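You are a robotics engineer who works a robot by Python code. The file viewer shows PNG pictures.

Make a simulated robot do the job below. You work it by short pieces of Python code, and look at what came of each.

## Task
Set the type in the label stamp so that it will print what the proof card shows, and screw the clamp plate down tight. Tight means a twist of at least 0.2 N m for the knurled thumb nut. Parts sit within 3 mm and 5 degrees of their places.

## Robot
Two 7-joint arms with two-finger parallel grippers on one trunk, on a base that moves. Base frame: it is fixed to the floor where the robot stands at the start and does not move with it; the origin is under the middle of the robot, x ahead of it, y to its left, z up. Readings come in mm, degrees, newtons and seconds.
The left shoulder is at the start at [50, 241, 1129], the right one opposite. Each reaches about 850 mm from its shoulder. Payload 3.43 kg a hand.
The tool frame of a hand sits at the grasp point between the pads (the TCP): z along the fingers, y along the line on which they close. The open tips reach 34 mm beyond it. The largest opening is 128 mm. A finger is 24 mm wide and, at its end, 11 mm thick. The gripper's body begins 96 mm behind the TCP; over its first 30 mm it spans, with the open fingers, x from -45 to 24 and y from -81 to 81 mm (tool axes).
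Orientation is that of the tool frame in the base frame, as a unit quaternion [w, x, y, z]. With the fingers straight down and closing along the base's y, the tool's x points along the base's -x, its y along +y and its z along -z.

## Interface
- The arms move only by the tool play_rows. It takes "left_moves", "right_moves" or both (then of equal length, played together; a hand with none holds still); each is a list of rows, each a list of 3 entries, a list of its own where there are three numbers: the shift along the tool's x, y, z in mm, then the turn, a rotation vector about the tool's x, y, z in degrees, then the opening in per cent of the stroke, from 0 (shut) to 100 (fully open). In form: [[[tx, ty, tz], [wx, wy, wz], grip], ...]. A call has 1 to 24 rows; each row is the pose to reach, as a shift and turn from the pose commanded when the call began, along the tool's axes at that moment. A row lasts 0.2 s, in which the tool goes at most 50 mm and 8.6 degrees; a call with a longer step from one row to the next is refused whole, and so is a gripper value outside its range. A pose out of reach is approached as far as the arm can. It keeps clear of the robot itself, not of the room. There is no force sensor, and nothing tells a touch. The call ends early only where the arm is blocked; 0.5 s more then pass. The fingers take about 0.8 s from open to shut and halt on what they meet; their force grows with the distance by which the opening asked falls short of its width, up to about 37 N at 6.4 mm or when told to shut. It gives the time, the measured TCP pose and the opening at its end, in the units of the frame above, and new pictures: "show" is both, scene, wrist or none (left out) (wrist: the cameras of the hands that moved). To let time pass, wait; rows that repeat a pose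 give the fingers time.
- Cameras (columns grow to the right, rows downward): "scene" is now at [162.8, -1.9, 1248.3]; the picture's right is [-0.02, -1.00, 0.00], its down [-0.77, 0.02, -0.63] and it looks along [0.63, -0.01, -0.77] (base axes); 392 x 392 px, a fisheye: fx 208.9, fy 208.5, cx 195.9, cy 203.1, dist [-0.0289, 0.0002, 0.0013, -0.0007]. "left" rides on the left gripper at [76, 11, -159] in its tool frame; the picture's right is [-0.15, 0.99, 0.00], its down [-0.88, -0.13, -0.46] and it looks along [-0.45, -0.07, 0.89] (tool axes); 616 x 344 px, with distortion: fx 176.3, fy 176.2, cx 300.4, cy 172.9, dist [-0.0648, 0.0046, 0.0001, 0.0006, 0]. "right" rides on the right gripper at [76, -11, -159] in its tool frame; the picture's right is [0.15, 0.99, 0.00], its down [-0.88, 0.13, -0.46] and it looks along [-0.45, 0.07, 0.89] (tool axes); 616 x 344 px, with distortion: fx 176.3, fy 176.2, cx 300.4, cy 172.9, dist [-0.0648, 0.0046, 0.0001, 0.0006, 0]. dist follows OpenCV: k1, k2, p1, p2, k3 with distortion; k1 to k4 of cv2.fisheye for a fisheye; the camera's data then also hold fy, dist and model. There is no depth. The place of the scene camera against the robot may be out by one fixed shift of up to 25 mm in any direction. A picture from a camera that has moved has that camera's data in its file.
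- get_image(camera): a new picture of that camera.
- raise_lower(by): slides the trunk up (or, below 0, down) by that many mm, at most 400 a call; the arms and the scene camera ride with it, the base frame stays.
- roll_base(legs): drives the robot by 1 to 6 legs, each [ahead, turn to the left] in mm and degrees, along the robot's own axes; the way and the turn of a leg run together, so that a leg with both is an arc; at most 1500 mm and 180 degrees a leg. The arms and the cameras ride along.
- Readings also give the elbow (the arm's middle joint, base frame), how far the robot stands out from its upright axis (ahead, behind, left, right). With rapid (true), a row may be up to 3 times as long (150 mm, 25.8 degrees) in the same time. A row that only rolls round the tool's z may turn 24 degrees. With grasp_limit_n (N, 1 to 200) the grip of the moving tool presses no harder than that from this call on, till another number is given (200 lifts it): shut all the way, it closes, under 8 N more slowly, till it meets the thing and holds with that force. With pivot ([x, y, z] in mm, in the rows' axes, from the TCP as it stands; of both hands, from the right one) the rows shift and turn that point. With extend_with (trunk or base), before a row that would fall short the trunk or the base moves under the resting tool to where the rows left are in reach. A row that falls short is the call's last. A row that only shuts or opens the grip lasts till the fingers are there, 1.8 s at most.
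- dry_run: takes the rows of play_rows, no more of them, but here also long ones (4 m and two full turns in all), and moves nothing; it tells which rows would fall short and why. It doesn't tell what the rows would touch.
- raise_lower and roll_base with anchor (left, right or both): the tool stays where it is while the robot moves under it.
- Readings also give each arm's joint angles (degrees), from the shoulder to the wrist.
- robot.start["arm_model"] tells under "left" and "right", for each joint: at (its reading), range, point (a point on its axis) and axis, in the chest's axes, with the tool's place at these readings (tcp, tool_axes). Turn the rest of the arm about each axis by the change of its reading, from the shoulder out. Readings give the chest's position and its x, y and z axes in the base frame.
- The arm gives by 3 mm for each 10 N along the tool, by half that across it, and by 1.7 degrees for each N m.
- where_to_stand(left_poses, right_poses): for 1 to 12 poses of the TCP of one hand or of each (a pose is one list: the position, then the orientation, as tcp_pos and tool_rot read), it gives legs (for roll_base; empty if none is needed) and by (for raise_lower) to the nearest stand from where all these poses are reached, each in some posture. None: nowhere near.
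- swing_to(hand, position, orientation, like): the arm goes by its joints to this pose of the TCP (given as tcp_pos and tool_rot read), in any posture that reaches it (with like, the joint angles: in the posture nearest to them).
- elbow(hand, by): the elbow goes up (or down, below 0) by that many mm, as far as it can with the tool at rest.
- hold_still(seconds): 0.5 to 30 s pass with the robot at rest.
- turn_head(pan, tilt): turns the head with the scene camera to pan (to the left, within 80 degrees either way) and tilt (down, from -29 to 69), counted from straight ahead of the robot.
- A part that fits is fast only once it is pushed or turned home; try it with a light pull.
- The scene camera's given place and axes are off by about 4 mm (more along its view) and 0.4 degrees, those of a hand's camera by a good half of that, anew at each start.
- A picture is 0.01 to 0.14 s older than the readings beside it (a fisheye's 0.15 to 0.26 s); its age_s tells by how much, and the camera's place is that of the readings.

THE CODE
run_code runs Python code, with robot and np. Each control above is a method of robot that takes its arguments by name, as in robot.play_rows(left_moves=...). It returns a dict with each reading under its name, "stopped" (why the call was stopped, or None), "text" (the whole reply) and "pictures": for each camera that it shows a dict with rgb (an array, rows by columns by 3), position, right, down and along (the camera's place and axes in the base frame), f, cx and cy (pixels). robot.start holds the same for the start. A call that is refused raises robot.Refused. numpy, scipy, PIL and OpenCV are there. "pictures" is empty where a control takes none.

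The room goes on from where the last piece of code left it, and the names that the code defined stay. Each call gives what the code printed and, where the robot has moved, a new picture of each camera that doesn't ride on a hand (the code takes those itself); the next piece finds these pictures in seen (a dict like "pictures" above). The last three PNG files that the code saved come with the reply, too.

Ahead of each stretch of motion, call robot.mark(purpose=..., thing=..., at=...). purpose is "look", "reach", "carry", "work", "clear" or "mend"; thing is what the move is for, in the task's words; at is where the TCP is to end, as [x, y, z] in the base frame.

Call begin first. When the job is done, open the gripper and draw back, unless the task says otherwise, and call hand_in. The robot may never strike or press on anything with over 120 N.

Request:
begin()

```text
The code runs in /workdir/runs/start0.
time: 0.0
left_tcp_pos: [499.9, 164.0, 1022.7]
left_tool_rot: [-0.001, -0.001, 1.0, 0.001]
left_opening: 127.7
left_joint angles: [97.0, 31.5, -76.2, 85.2, -85.2, 107.8, -124.8]
left_elbow: [324.3, 388.1, 1167.4]
right_tcp_pos: [417.0, -139.8, 1070.2]
right_tool_rot: [0.0, 0.0, 1.0, 0.0]
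right_opening: 127.6
right_joint angles: [98.1, 32.4, -67.1, 100.6, -77.2, 115.2, -107.5]
right_elbow: [317.2, -390.6, 1172.9]
trunk travel left (down, up): [-300.0, 101.0]
robot x, y, heading: [-1.3, -1.8, -0.0]
stands out: [548.0, 280.0, 456.0, 460.0]
chest position: [-1.1, 0.7, 1129.6]
chest axes: [[1.0, 0.0, 0.0], [0.0, 1.0, 0.0], [0.0, 0.0, 1.0]]
head pan, tilt: [-1.1, 50.7]
at 0 s; pictures: scene
```

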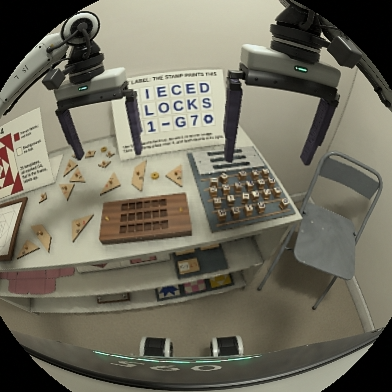

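```python
from PIL import Image
import cv2, json
print({k:v for k,v in robot.start.items() if k not in('pictures','text')})
def save(p,name,scale=1,crop=None):
    im=Image.fromarray(np.asarray(p['rgb']).astype(np.uint8))
    if crop: im=im.crop(crop)
    if scale!=1: im=im.resize((int(im.width*scale),int(im.height*scale)),Image.LANCZOS)
    im.save(name)
P0={}
for c in ['scene','left','right']:
    r=robot.get_image(camera=c)
    p=r['pictures'][c]; P0[c]=p
    print(c,{k:v for k,v in p.items() if k!='rgb'})
save(P0['scene'],'scene.png',3)
save(P0['left'],'left.png',2)
save(P0['right'],'right.png',2)
```

```text
{'stopped': None, 'time': 0.0, 'left_tcp_pos': [499.9, 164.0, 1022.7], 'left_tool_rot': [-0.001, -0.001, 1.0, 0.001], 'left_opening': 127.7, 'left_joint angles': [97.0, 31.5, -76.2, 85.2, -85.2, 107.8, -124.8], 'left_elbow': [324.3, 388.1, 1167.4], 'right_tcp_pos': [417.0, -139.8, 1070.2], 'right_tool_rot': [0.0, 0.0, 1.0, 0.0], 'right_opening': 127.6, 'right_joint angles': [98.1, 32.4, -67.1, 100.6, -77.2, 115.2, -107.5], 'right_elbow': [317.2, -390.6, 1172.9], 'trunk travel left (down, up)': [-300.0, 101.0], 'robot x, y, heading': [-1.3, -1.8, -0.0], 'stands out': [548.0, 280.0, 456.0, 460.0], 'chest position': [-1.1, 0.7, 1129.6], 'chest axes': [[1.0, 0.0, 0.0], [0.0, 1.0, 0.0], [0.0, 0.0, 1.0]], 'head pan, tilt': [-1.1, 50.7], 'arm_model': {'left': {'at': [97.01, 31.53, -76.19, 85.24, -85.24, 107.84, -124.82], 'range': [[-66.0, 170.0], [-23.0, 147.0], [-147.0, 147.0], [2.0, 144.0], [-164.0, 164.0], [-115.0, 115.0], [-172.0, 172.0]], 'point': [[50.0, 176.8, 0.0], [50.0, 241.2, 0.0], [128.7, 289.8, 9.7], [321.8, 386.7, 38.2], [390.0, 323.5, 69.2], [500.9, 164.1, 131.7], [500.9, 164.0, 76.7]], 'axis': [[0.0, -1.0, 0.0], [-0.122, 0.0, 0.9925], [-0.846, -0.523,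 -0.104], [0.2424, -0.2034, -0.9486], [-0.5434, 0.7815, -0.3065], [0.8211, 0.5708, -0.0002], [0.0001, 0.0002, 1.0]], 'slides': [False, False, False, False, False, False, False], 'tcp': [500.8, 164.0, -104.3], 'tool_axes': [[-1.0, 0.0001, 0.0001], [0.0001, 1.0, -0.0002], [-0.0001, -0.0002, -1.0]]}, 'right': {'at': [98.07, 32.39, -67.07, 100.63, -77.18, 115.16, -107.47], 'range': [[-66.0, 170.0], [-23.0, 147.0], [-147.0, 147.0], [2.0, 144.0], [-164.0, 164.0], [-115.0, 115.0], [-172.0, 172.0]], 'point': [[50.0, -176.7, 0.0], [50.0, -241.1, 0.0], [127.8, -291.0, 11.0], [317.8, -391.7, 45.9], [362.0, -316.5, 90.7], [417.5, -140.4, 177.5], [417.5, -140.4, 122.5]], 'axis': [[0.0, -1.0, 0.0], [0.1404, 0.0, -0.9901], [0.836, -0.5357, 0.1186], [-0.336, -0.329, 0.8826], [0.2721, 0.8632, 0.4253], [-0.9538, 0.3005, 0.0003], [-0.0003, 0.0002, -1.0]], 'slides': [False, False, False, False, False, False, False], 'tcp': [417.5, -140.3, -58.5], 'tool_axes': [[-1.0, 0.0003, 0.0003], [0.0003, 1.0, 0.0002], [-0.0003, 0.0002, -1.0]]}}}
scene {'position': array([ 162.8,   -1.9, 1248.3]), 'right': array([-0.0197, -0.9998,  0.    ]), 'down': array([-0.7742,  0.0152, -0.6327]), 'along': array([ 0.6326, -0.0125, -0.7744]), 'f': 208.9, 'cx': 195.9, 'cy': 203.1, 'fy': 208.5, 'dist': array([-0.0289,  0.0002,  0.0013, -0.0007]), 'model': 'fisheye', 'age_s': 0.235}
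left {'position': array([ 424.4,  174.7, 1182.7]), 'right': array([ 0.1462,  0.9892, -0.0014]), 'down': array([ 0.8799, -0.1294,  0.4572]), 'along': array([ 0.452 , -0.0682, -0.8893]), 'f': 176.3, 'cx': 300.4, 'cy': 172.9, 'fy': 176.2, 'dist': array([-0.0648,  0.0046,  0.0001,  0.0006,  0.    ]), 'model': 'radial', 'age_s': 0.096}
right {'position': array([ 341.2, -151.2, 1230.1]), 'right': array([-1.459e-01,  9.893e-01, -5.000e-04]), 'down': array([0.8802, 0.13  , 0.4564]), 'along': array([ 0.4516,  0.0661, -0.8898]), 'f': 176.3, 'cx': 300.4, 'cy': 172.9, 'fy': 176.2, 'dist': array([-0.0648,  0.0046,  0.0001,  0.0006,  0.    ]), 'model': 'radial', 'age_s': 0.068}
at 0 s; pictures: scene.png, left.png, right.png
```

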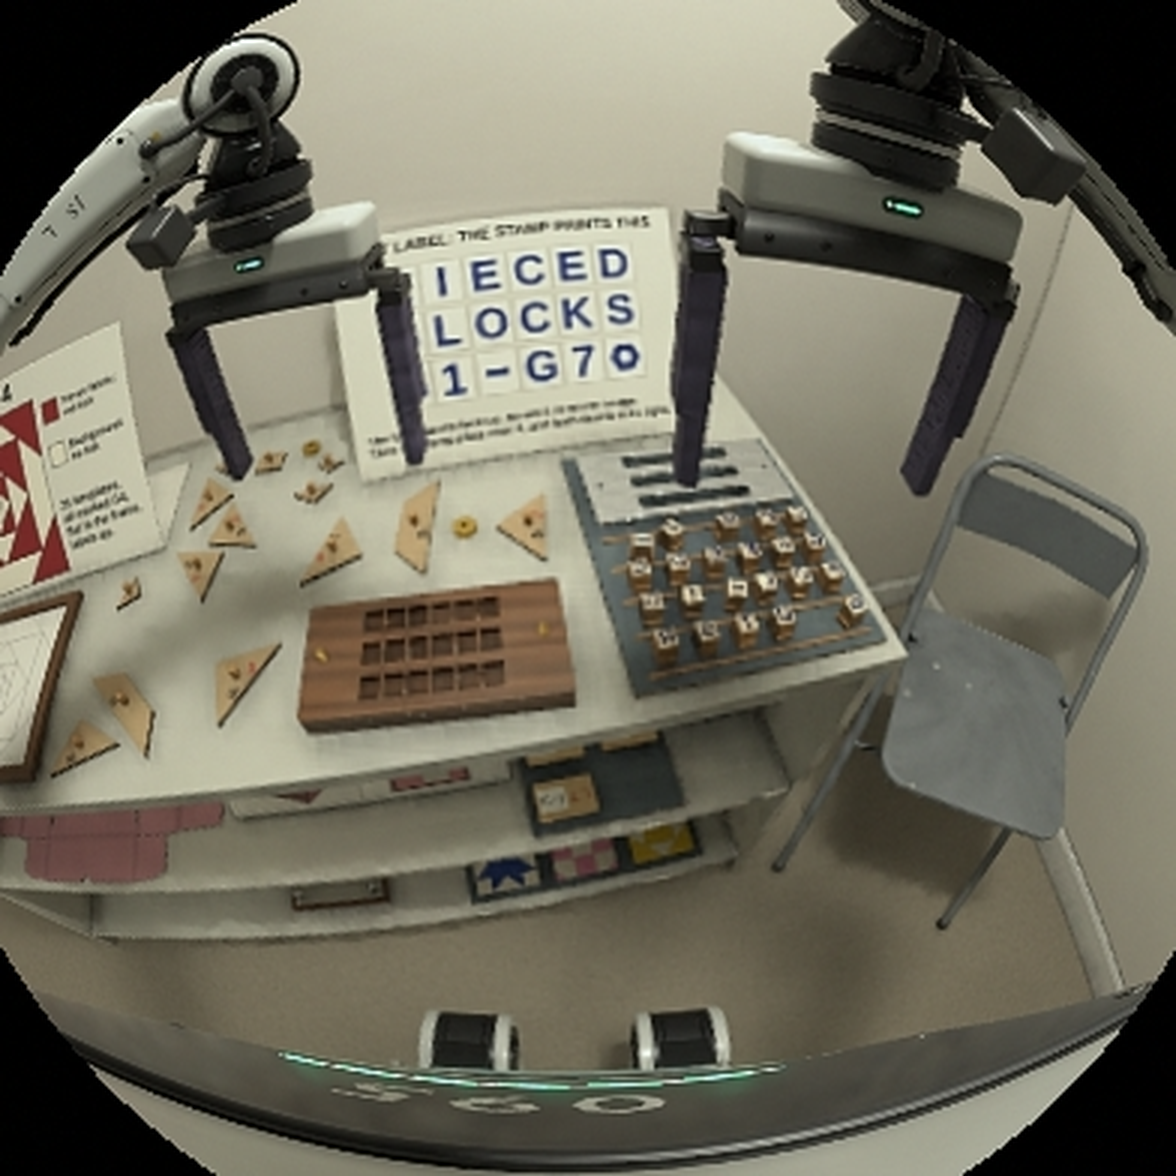

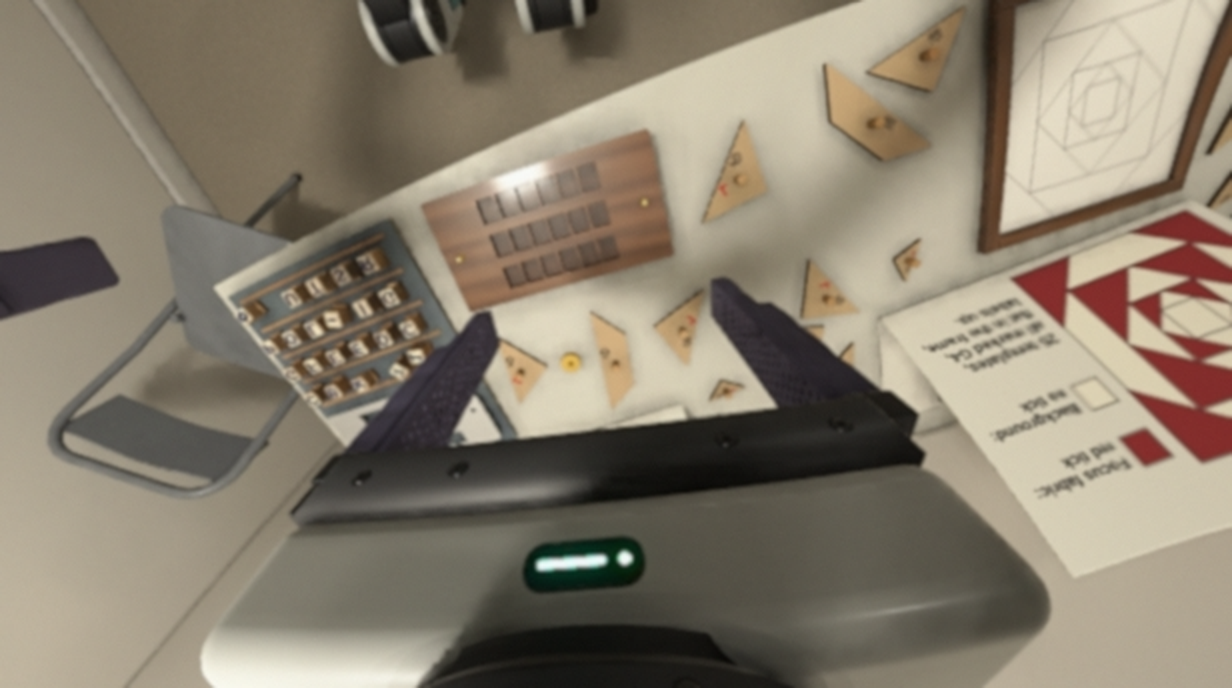

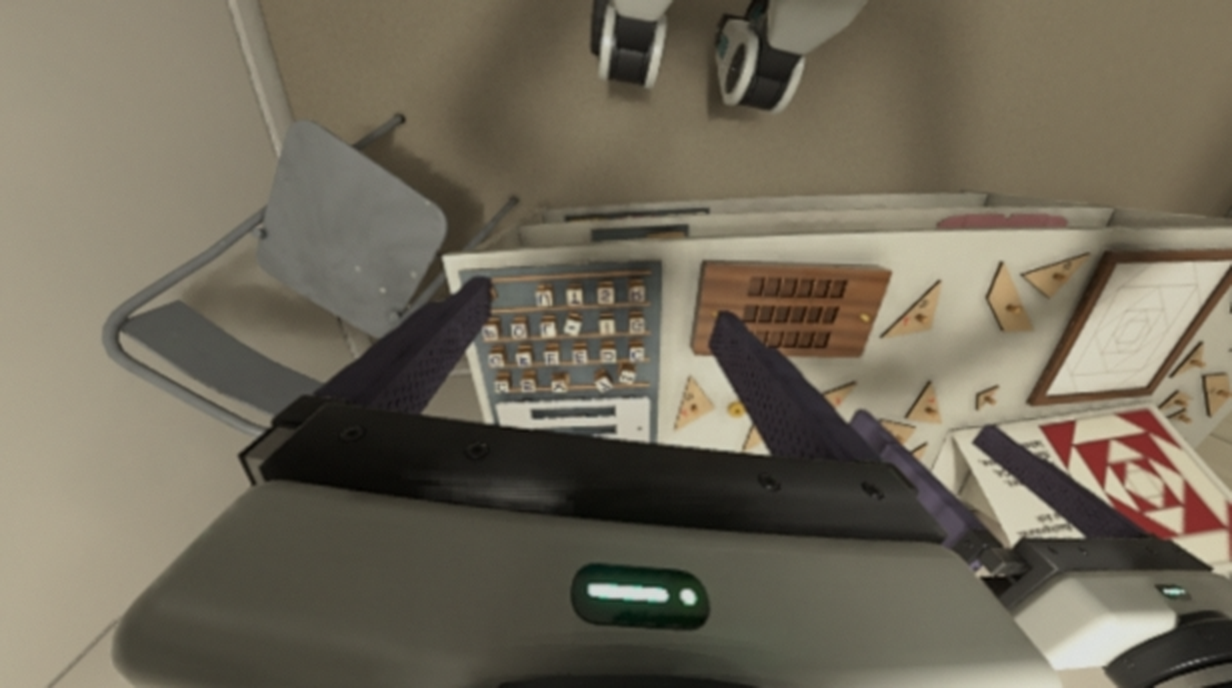

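```python
save(P0['scene'],'a.png',8,(100,55,240,170))
save(P0['scene'],'b.png',8,(170,135,310,245))
save(P0['right'],'c.png',8,(215,115,345,230))
```

```text
at 0 s; pictures: a.png, b.png, c.png
```

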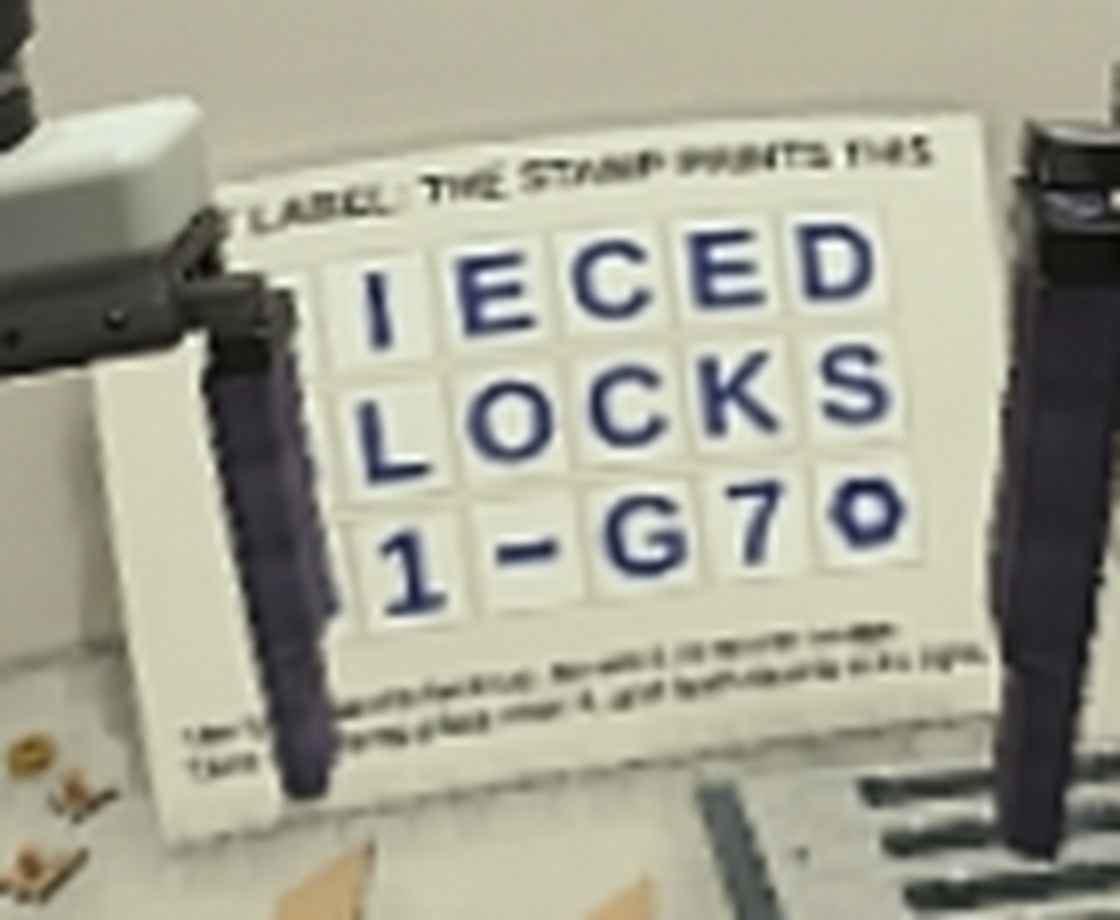

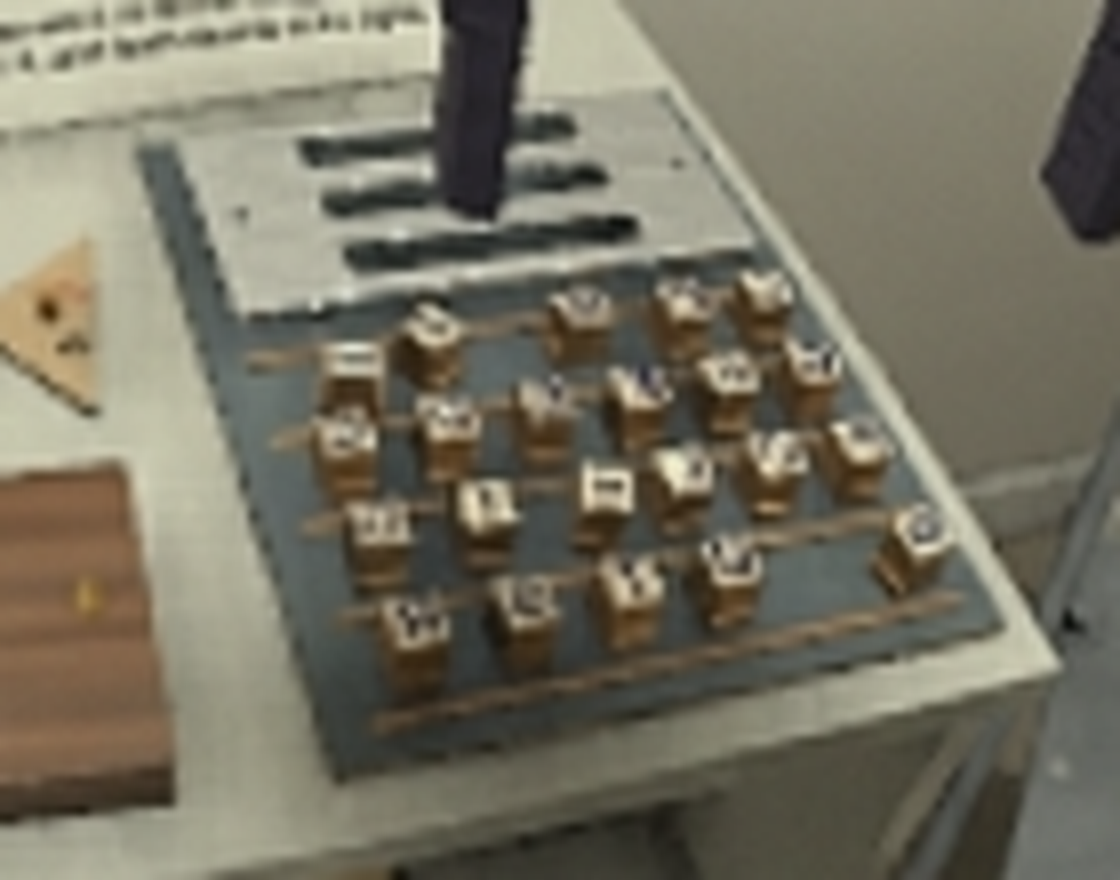

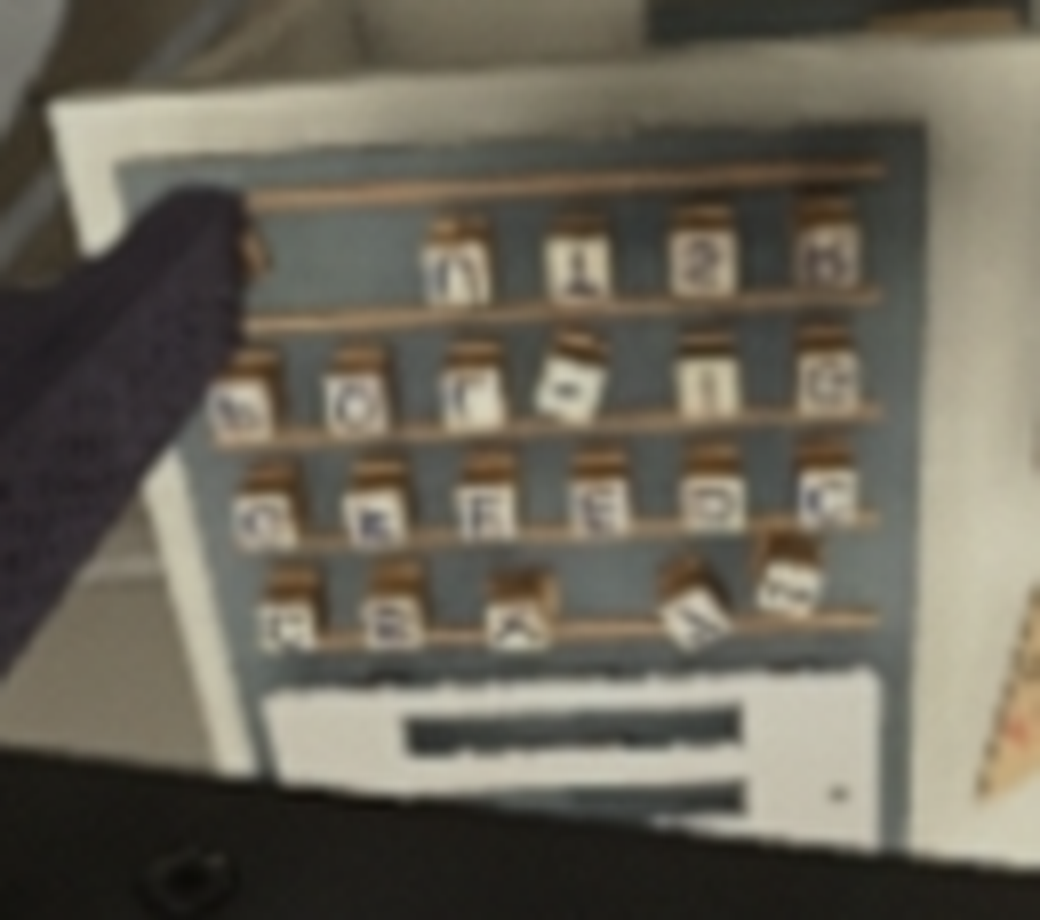

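```python
from scipy.spatial.transform import Rotation as Rot
from scipy.optimize import least_squares
def Kof(p): return np.array([[p['f'],0,p['cx']],[0,p.get('fy',p['f']),p['cy']],[0,0,1.]])
def Rof(p):
    R=np.array([p['right'],p['down'],p['along']],float)
    u,s,vt=np.linalg.svd(R); return u@vt
def proj(p,X):
    X=np.atleast_2d(np.asarray(X,float)); Xc=(X-np.asarray(p['position']))@Rof(p).T
    d=np.asarray(p['dist'],float)
    if p['model']=='fisheye':
        r=np.hypot(Xc[:,0],Xc[:,1]); th=np.arctan2(r,Xc[:,2])
        td=th*(1+d[0]*th**2+d[1]*th**4+d[2]*th**6+d[3]*th**8)
        x=Xc[:,0]/np.maximum(r,1e-9)*td; y=Xc[:,1]/np.maximum(r,1e-9)*td
    else:
        a=Xc[:,0]/Xc[:,2]; b=Xc[:,1]/Xc[:,2]; r2=a*a+b*b
        k=1+d[0]*r2+d[1]*r2**2+d[4]*r2**3
        x=a*k+2*d[2]*a*b+d[3]*(r2+2*a*a); y=b*k+d[2]*(r2+2*b*b)+2*d[3]*a*b
    return np.stack([p['f']*x+p['cx'],p['fy']*y+p['cy']],1)
def ray(p,uv):
    uv=np.atleast_2d(np.asarray(uv,float)); d=np.asarray(p['dist'],float)
    if p['model']=='fisheye':
        x=(uv[:,0]-p['cx'])/p['f']; y=(uv[:,1]-p['cy'])/p['fy']; td=np.hypot(x,y); th=td.copy()
        for i in range(30): th=td/(1+d[0]*th**2+d[1]*th**4+d[2]*th**6+d[3]*th**8)
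        v=np.stack([x/np.maximum(td,1e-9)*np.sin(th),y/np.maximum(td,1e-9)*np.sin(th),np.cos(th)],1)
    else:
        n=cv2.undistortPointsIter(uv.reshape(-1,1,2),Kof(p),d,None,None,(cv2.TERM_CRITERIA_COUNT|cv2.TERM_CRITERIA_EPS,100,1e-9)).reshape(-1,2)
        v=np.c_[n,np.ones(len(n))]; v/=np.linalg.norm(v,axis=1)[:,None]
    return v@Rof(p)
def onz(p,uv,z):
    v=ray(p,uv); o=np.asarray(p['position'],float); t=(z-o[2])/v[:,2]; return o+v*t[:,None]
def tri(obs):
    A=np.zeros((3,3));b=np.zeros(3)
    for p,uv in obs:
        v=ray(p,uv)[0]; M=np.eye(3)-np.outer(v,v); A+=M; b+=M@np.asarray(p['position'],float)
    X=np.linalg.solve(A,b)
    return X,[np.round(proj(p,X)[0]-np.asarray(uv),1) for p,uv in obs]
def s2(u,v,s): return ((u+.5)/s-.5,(v+.5)/s-.5)
S,L,R_=P0['scene'],P0['left'],P0['right']
pts={'tablecorner':((906,652),(216,287),(443,256)),
'nut1':((463,527),(571,362),(736,409)),
'studR':((544,630),(459,260),None),
'studL':((321,656),(644,202),(865,318)),
'stamp FL top':((300,722),(648,130),(891,268)),
'stamp FR top':((575,695),(422,205),(703,261)),
'stamp BR':((556,578),(470,310),(693,352)),
'stamp BL':((312,605),(674,254),(862,356)),
'mat FL':((636,697),(390,220),(661,260)),}
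for k,(a,b,c) in pts.items():
    o=[(S,s2(*a,3)),(L,s2(*b,2))]+([(R_,s2(*c,2))] if c else [])
    X,e=tri(o); print(k,X.round(1),e, 'hand only', tri(o[1:])[0].round(1) if c else '')
def ortho(p,z,x0,x1,y0,y1,s=4,interp=cv2.INTER_CUBIC):
    # picture: up = +x, left = +y
    xs=np.arange(x1,x0,-1/s); ys=np.arange(y1,y0,-1/s)
    X,Y=np.meshgrid(xs,ys,indexing='ij')
    uv=proj(p,np.c_[X.ravel(),Y.ravel(),np.full(X.size,z)]).astype(np.float32)
    return cv2.remap(np.asarray(p['rgb']).astype(np.uint8),uv[:,0].reshape(X.shape),uv[:,1].reshape(X.shape),interp)
```

```text
tablecorner [ 472.3 -327.6  788.3] [array([2.1, 1.7]), array([-0.8,  0.8]), array([3.1, 2.2])] hand only [ 472.1 -341.3  774.3]
nut1 [636.1 108.5 803. ] [array([3.7, 1.3]), array([1.5, 0.7]), array([3., 1.])] hand only [639.4 103.4 793.8]
studR [481.4  26.2 837.8] [array([ 1.1, -1.2]), array([ 1.2, -1.6])] hand only 
studL [457.9 215.  826.5] [array([3.9, 0.7]), array([ 2.6, -1.1]), array([2.6, 1. ])] hand only [458.7 210.6 821.9]
stamp FL top [395.3 225.2 816.9] [array([3.7, 1.2]), array([ 2.4, -2.5]), array([1.9, 2.2])] hand only [395.  222.3 810.1]
stamp FR top [427.6  -6.7 809.2] [array([4.4, 1.4]), array([ 1.4, -0.8]), array([3.1, 2.5])] hand only [426.6 -13.5 800.9]
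stamp BR [544.5  10.6 819.6] [array([3.6, 2. ]), array([0.8, 0.6]), array([3.2, 1.9])] hand only [545.8   4.5 809.1]
stamp BL [511.9 238.6 828.2] [array([3.4, 1.5]), array([ 1.9, -0.5]), array([2.8, 1.6])] hand only [513.3 236.5 819.3]
mat FL [436.5 -56.1 792.3] [array([3.4, 0.8]), array([ 1.1, -0.7]), array([2.3, 1.8])] hand only [435.8 -61.9 786.8]
at 0 s; pictures: none, as the robot has not moved
```

```python
def grid(im,x1,y1,s,step=50):
    im=im.copy(); H,W=im.shape[:2]
    for x in np.arange(np.floor(x1/step)*step,x1-H/s,-step):
        r=int((x1-x)*s); cv2.line(im,(0,r),(12,r),(255,0,0),1); cv2.putText(im,str(int(x)),(14,r+4),0,0.45,(255,0,0),1)
    for y in np.arange(np.floor(y1/step)*step,y1-W/s,-step):
        c=int((y1-y)*s); cv2.line(im,(c,0),(c,12),(255,0,0),1); cv2.putText(im,str(int(y)),(c-15,26),0,0.45,(255,0,0),1)
    return im
Image.fromarray(grid(ortho(L,812,370,570,-40,260,4),570,260,4)).save('a.png')
Image.fromarray(grid(ortho(R_,812,370,570,-40,260,4),570,260,4)).save('b.png')
Image.fromarray(grid(ortho(R_,815,420,760,-340,-20,3.5),760,-20,3.5)).save('c.png')
```

```text
at 0 s; pictures: a.png, b.png, c.png
```

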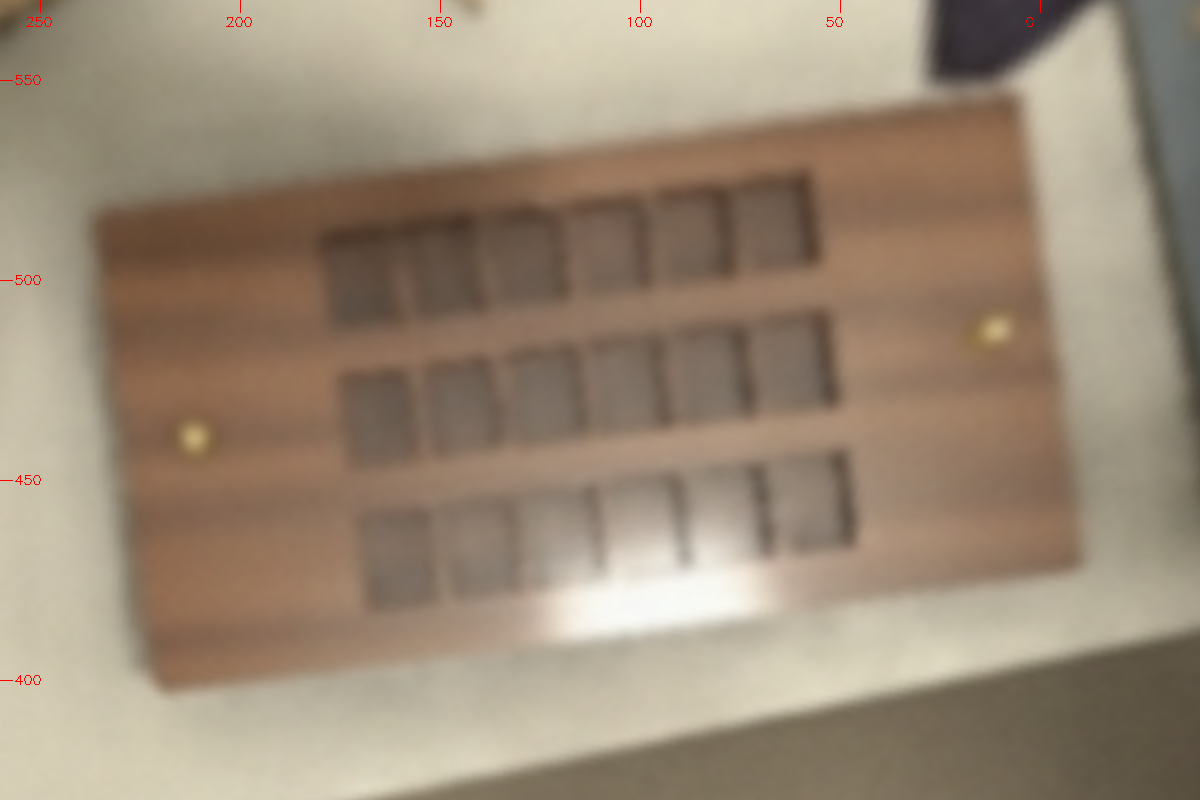

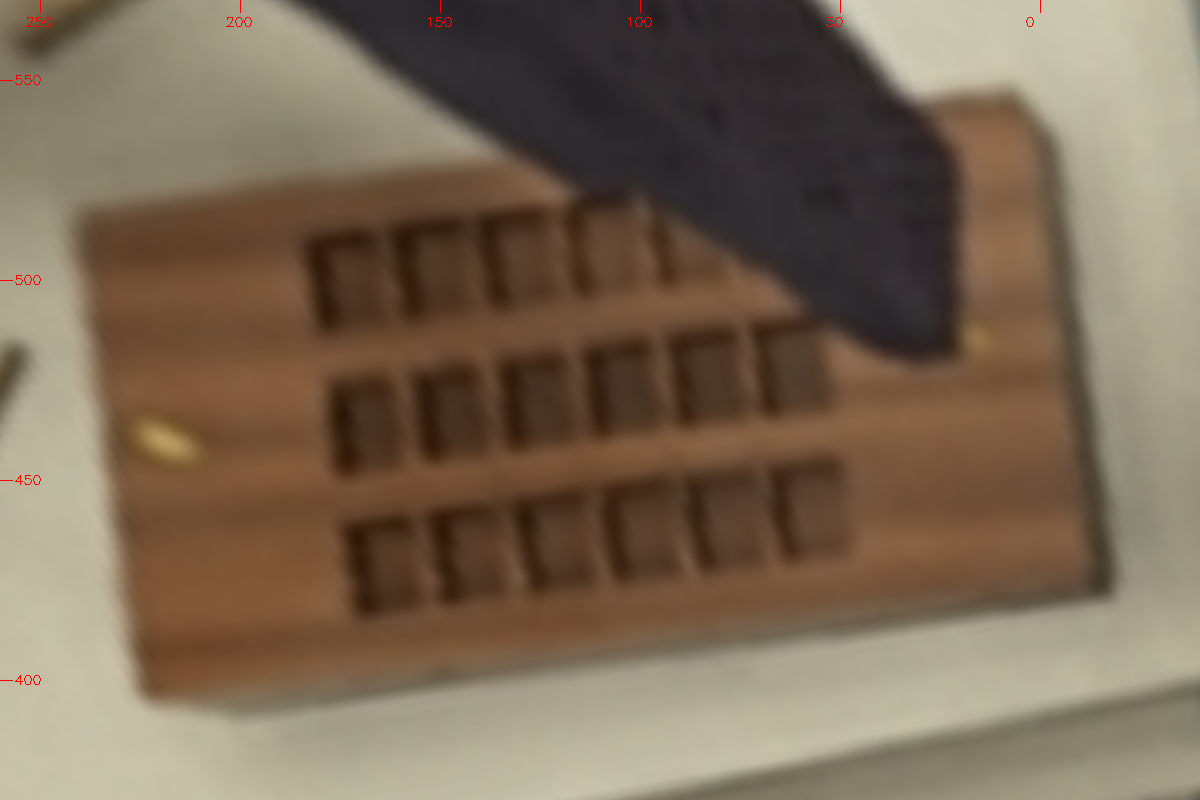

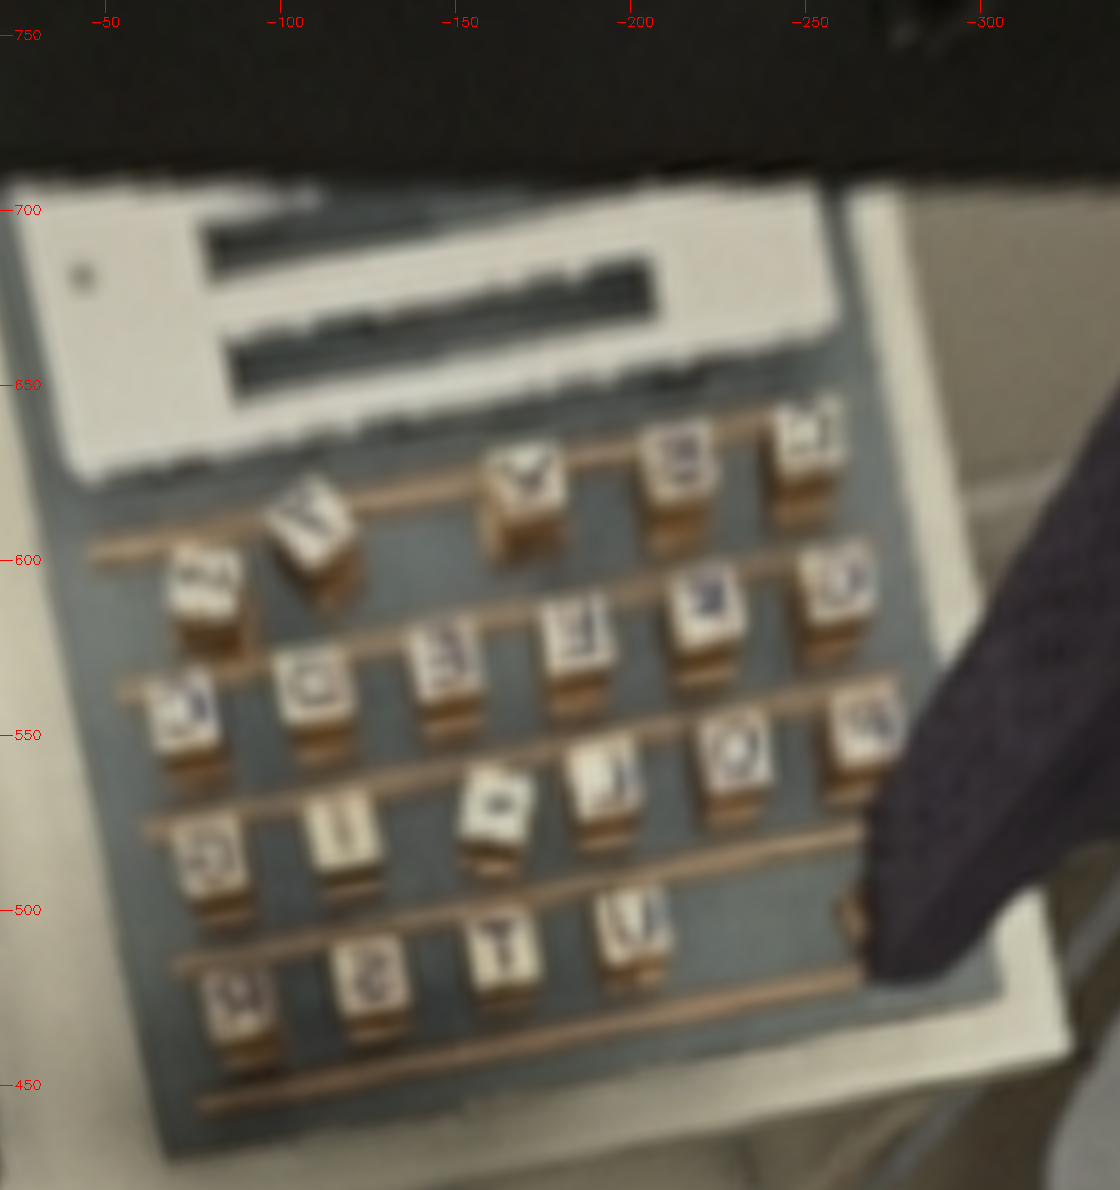

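```python
use=['tablecorner','nut1','studL','stamp FL top','stamp BR','stamp BL','mat FL']
def shifted(p,d):
    q=dict(p); q['position']=np.asarray(p['position'],float)+d; return q
def res(v):
    Sx=shifted(S,v[:3]); out=[]
    for i,k in enumerate(use):
        a,b,c=pts[k]; X=v[3+3*i:6+3*i]
        out+=list(proj(Sx,X)[0]-s2(*a,3))+list(proj(L,X)[0]-s2(*b,2))+list(proj(R_,X)[0]-s2(*c,2))
    # finger tips
    for X,uv in [((499.9,164+69,988.7),(238,476)),((499.9,164-69,988.7),(415,462)),((417,-139.8+69,1036.2),(686,485)),((417,-139.8-69,1036.2),(915,492))]:
        out+=list(0.5*(proj(Sx,X)[0]-s2(*uv,3)))
    return np.array(out)
v0=np.r_[0,0,0,np.concatenate([tri([(L,s2(*pts[k][1],2)),(R_,s2(*pts[k][2],2))])[0] for k in use])]
o=least_squares(res,v0); print(o.x[:3].round(1), np.abs(o.fun).max(), o.fun[-8:].round(1)); print(o.x[3:].reshape(-1,3).round(1))
dS=o.x[:3]; S2=shifted(S,dS)
for n,uv,z in [('nut2',(311,448),793),('nut1',(463,527),793),('card BL',(364,480),785),('card BR',(680,433),785),('plate FL',(599,522),790),('plate FR',(793,496),790),('plate BR',(755,440),790),('plate BL',(576,458),790),('table back',(330,405),785),('table front L',(0,812),785),('table corner',(906,652),785)]:
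    print(n,onz(S2,s2(*uv,3),z).round(1))
print('wheel',tri([(S2,s2(680,1012,3)),(R_,s2(628,80,2))]))
print('wheel',tri([(S2,s2(466,1015,3)),(R_,s2(765,105,2))]))
Image.fromarray(grid(ortho(S2,790,350,900,-380,520,1.3),900,520,1.3)).save('a.png')
save(P0['scene'],'b.png',10,(60,130,170,200))
save(P0['scene'],'c.png',10,(90,180,200,255))
```

```text
[ -1.7 -14.9  -8.5] 1.5071477647495897 [ 1.   0.1  0.1 -0.  -0.6 -1.4 -0.6 -1. ]
[[ 472.7 -337.7  779.1]
 [ 638.7  104.   795.4]
 [ 458.8  211.2  820.1]
 [ 396.   221.8  810.3]
 [ 545.7    5.1  812.4]
 [ 513.5  235.7  821. ]
 [ 436.1  -62.1  786.3]]
nut2 [[813.5 340.8 793. ]]
nut1 [[642.7 106.7 793. ]]
card BL [[744.1 246.4 785. ]]
card BR [[ 824.3 -146.9  785. ]]
plate FL [[649.  -37.3 790. ]]
plate FR [[ 695.3 -264.2  790. ]]
plate BR [[ 806.2 -242.3  790. ]]
plate BL [[763.2 -13.6 790. ]]
table back [[936.2 353.7 785. ]]
table front L [[263.8 616.  785. ]]
table corner [[ 473.8 -333.5  785. ]]
wheel (array([ 183.31302797, -125.89321312,  449.65255388]), [array([-0.2, -0.1]), array([-0.1, -0.2])])
wheel (array([182.50356315, 129.13885315, 469.95195304]), [array([-0.8, -0.6]), array([-0.6, -0.8])])
at 0 s; pictures: a.png, b.png, c.png
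```

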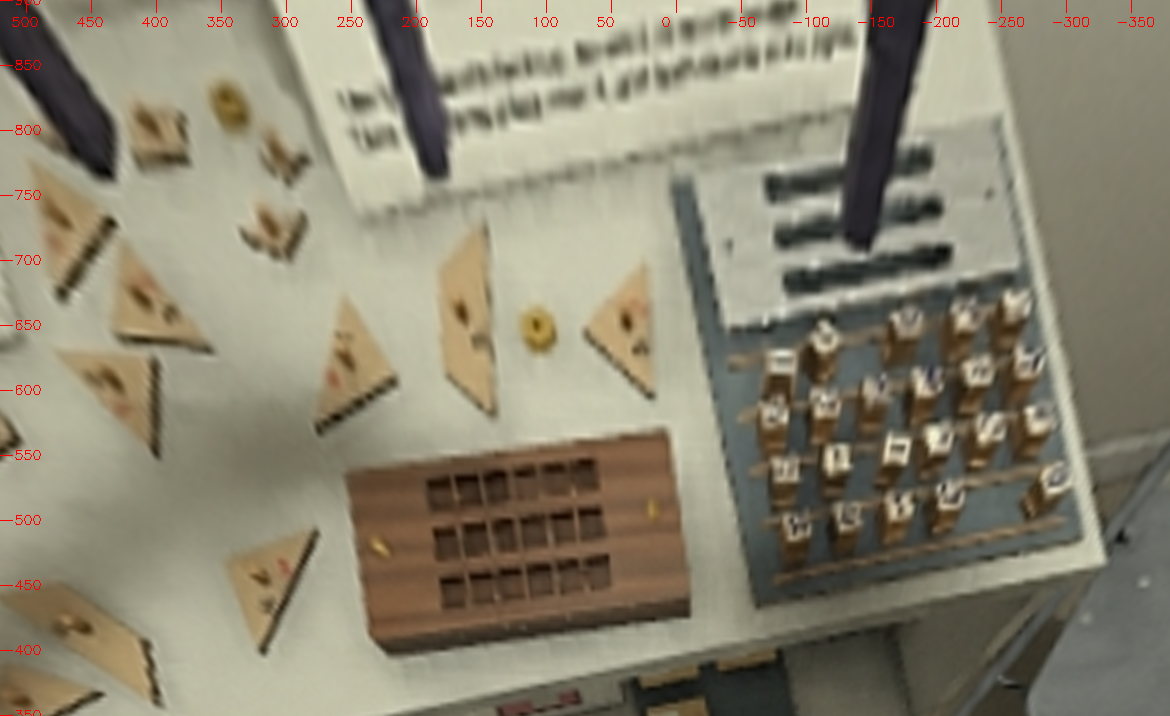

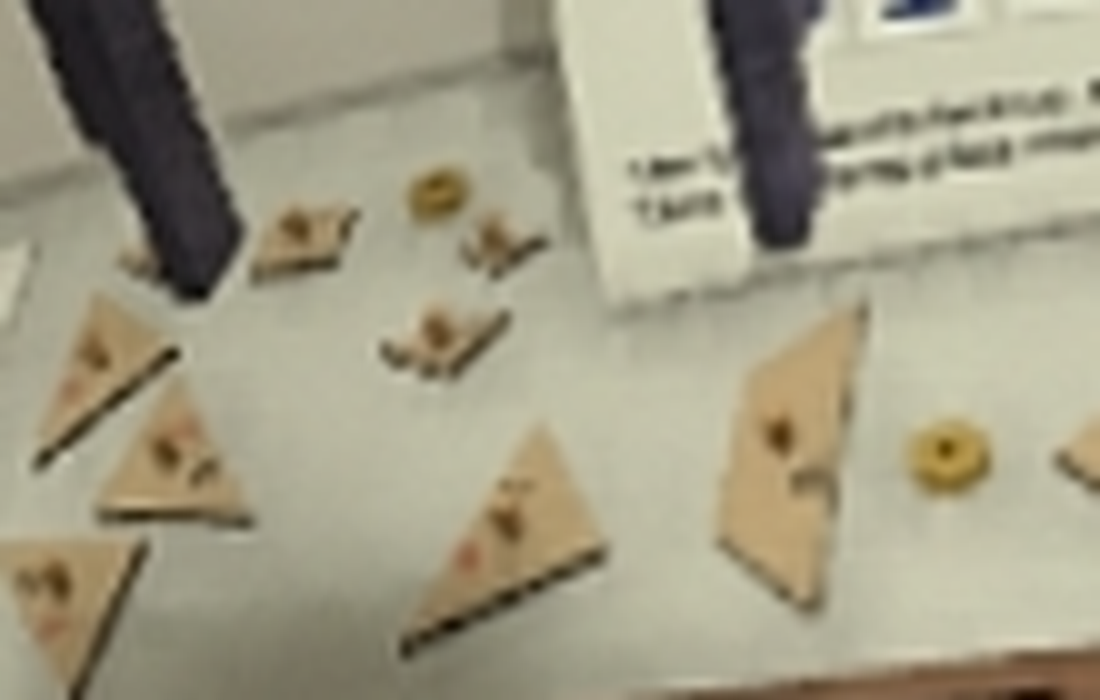

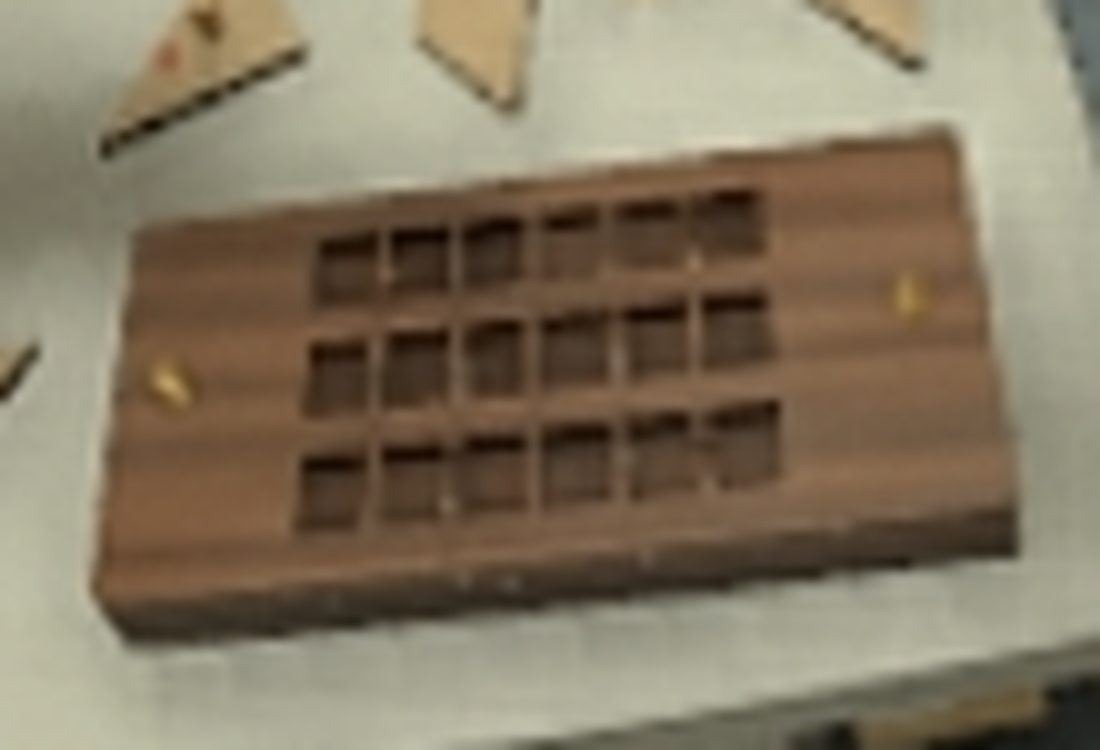

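```python
save(P0['right'],'a.png',6,(260,0,460,130))
save(P0['left'],'b.png',6,(140,0,340,110))
save(P0['scene'],'c.png',6,(100,270,300,392))
def Rdown(yaw,tilt=0):
    # yaw: turn about base z of the standard fingers-down pose ; tilt: fingers lean ahead
    return Rot.from_euler('z',yaw,degrees=True)*Rot.from_euler('y',-tilt,degrees=True)*Rot.from_quat([0,1,0,0])
def q_of(R): 
    x,y,z,w=R.as_quat(); return [float(w),float(x),float(y),float(z)]
def R_of(q): return Rot.from_quat([q[1],q[2],q[3],q[0]])
print(Rdown(0).as_matrix().round(2), Rdown(0,30).as_matrix().round(2))
for yw in (102,-78):
    rp=[[*p,*q_of(Rdown(yw))] for p in [(728,-139,822),(728,-139,900),(635,-250,840),(500,170,850),(475,110,900),(475,-90,840),(500,-280,840),(430,160,840)]]
    print(yw,{k:v for k,v in robot.where_to_stand(right_poses=rp).items() if k in('text',)})
for t in (0,20,35):
    lp=[[*p,*q_of(Rdown(12,t))] for p in [(813-34*np.sin(np.radians(t)),341,822)]]
    print(t,robot.where_to_stand(left_poses=lp)['text'])
```

```text
[[-1.  0.  0.]
 [ 0.  1.  0.]
 [ 0.  0. -1.]] [[-0.87  0.    0.5 ]
 [ 0.    1.    0.  ]
 [-0.5   0.   -0.87]]
102 {'text': 'legs: [[75.0, 0.0], [0.0, 30.0]]\nby: 0.0'}
-78 {'text': 'legs: [[75.0, 0.0], [0.0, 30.0]]\nby: 0.0'}
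0 legs: [[0.0, 63.4], [167.7, 0.0], [0.0, -123.4]]
by: 0.0
20 legs: [[0.0, 45.0], [106.1, 0.0], [0.0, -75.0]]
by: -100.0
35 legs: [[0.0, 45.0], [106.1, 0.0], [0.0, -60.0]]
by: 0.0
at 0 s; pictures: scene, a.png, b.png, c.png
```

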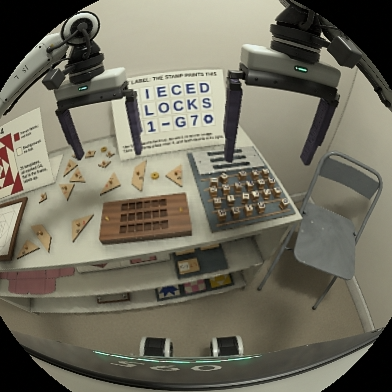

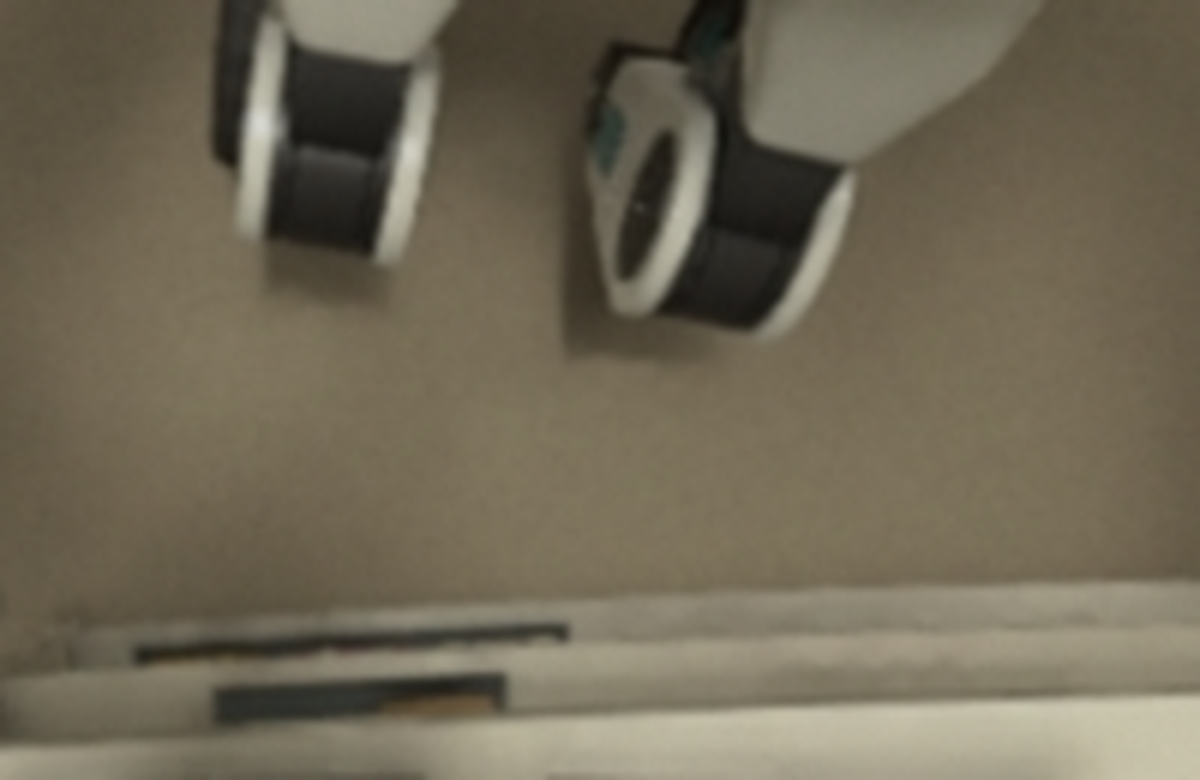

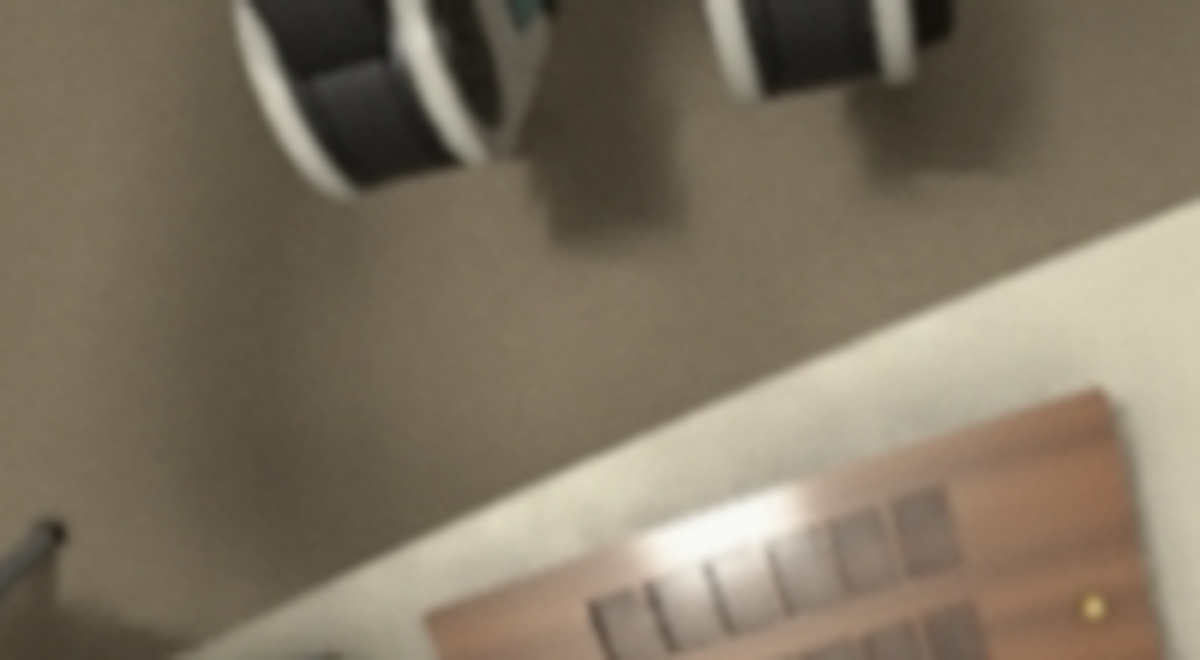

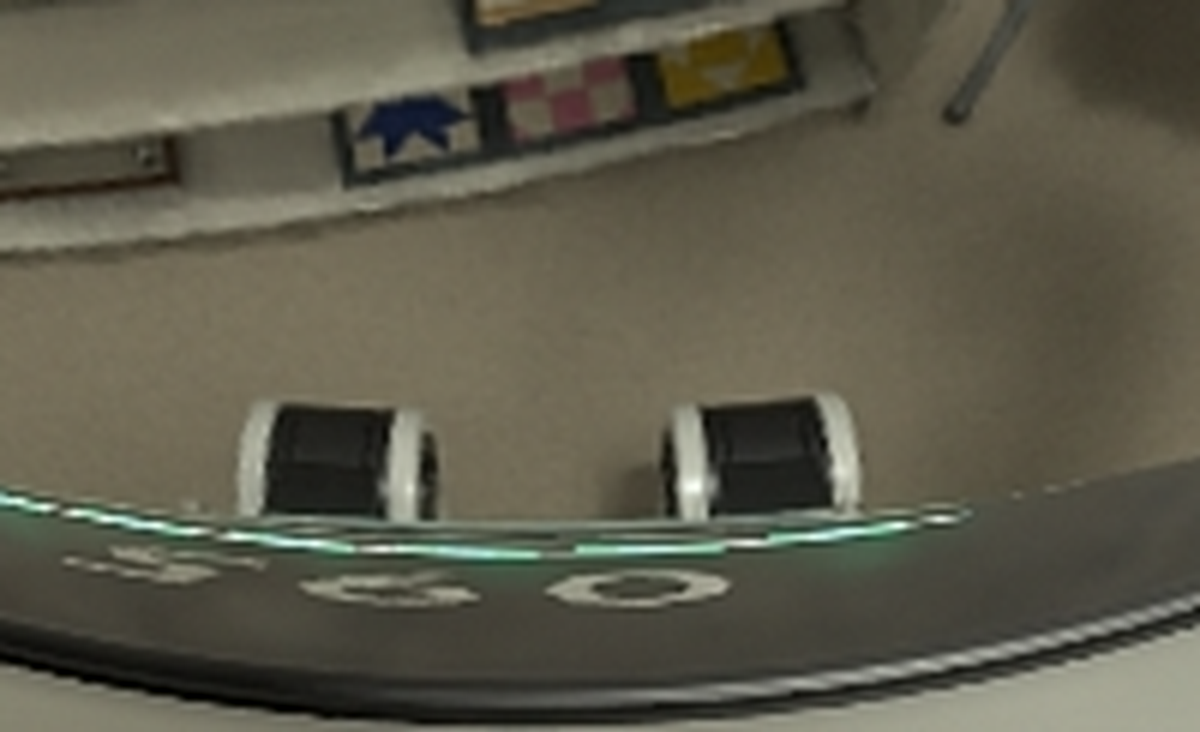

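```python
print('shelf corner',tri([(S2,(244.2,287.5)),(R_,(270.8,105))]))
print('card2 top',tri([(S2,s2(120,322,3)),(L,s2(1075,576,2))]))
print('card2 bottom',onz(S2,s2(165,547,3),785))
robot.mark(purpose='reach',thing='type',at=[576,-36,1070])
r=robot.roll_base(legs=[[145,12]])
print(r['text'])
LOG=[]
def snap(c,tag=''):
    r=robot.get_image(camera=c); p=r['pictures'][c]
    p['tag']=tag
    for k in r:
        if k.endswith('tcp_pos') or k.endswith('tool_rot') or k.endswith('opening'): p[k]=r[k]
    LOG.append((c,p)); return p
S1=snap('scene','stand'); L1=snap('left','stand'); R1=snap('right','stand')
print([k for k in S1])
save(S1,'a.png',3); save(L1,'b.png',2); save(R1,'c.png',2)
```

```text
shelf corner (array([ 497.39676655, -324.04993168,   -3.21913629]), [array([0.6, 0.3]), array([0.5, 0.5])])
card2 top (array([ 737.73810847,  499.70234508, 1060.87057093]), [array([0.6, 0.4]), array([2.8, 1. ])])
card2 bottom [[646.8358736  509.98301805 785.        ]]
time: 5.7
left_tcp_pos: [584.2, 256.7, 1024.2]
left_tool_rot: [0.0, -0.084, 0.997, 0.0]
left_opening: 127.7
left_joint angles: [97.0, 31.5, -76.2, 85.2, -85.2, 107.8, -124.8]
left_elbow: [371.8, 442.2, 1167.9]
right_tcp_pos: [552.7, -59.1, 1070.8]
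right_tool_rot: [0.0, -0.084, 0.996, 0.001]
right_opening: 127.6
right_joint angles: [98.1, 32.4, -67.1, 100.6, -77.2, 115.2, -107.5]
right_elbow: [494.2, -323.1, 1171.9]
trunk travel left (down, up): [-300.0, 101.0]
robot x, y, heading: [116.2, 8.7, 9.5]
stands out: [548.0, 280.0, 456.0, 460.0]
chest position: [117.4, 10.1, 1129.1]
chest axes: [[0.9859, 0.1674, 0.0], [-0.1674, 0.9859, 0.0], [0.0, 0.0, 1.0]]
head pan, tilt: [-1.1, 50.7]
stopped in leg 1: the robot was blocked (the scanner: something stands in the base's way); the commanded pose is now the measured one
['position', 'right', 'down', 'along', 'f', 'cx', 'cy', 'fy', 'dist', 'model', 'age_s', 'rgb', 'tag']
at 6 s; pictures: scene, a.png, b.png, c.png
```

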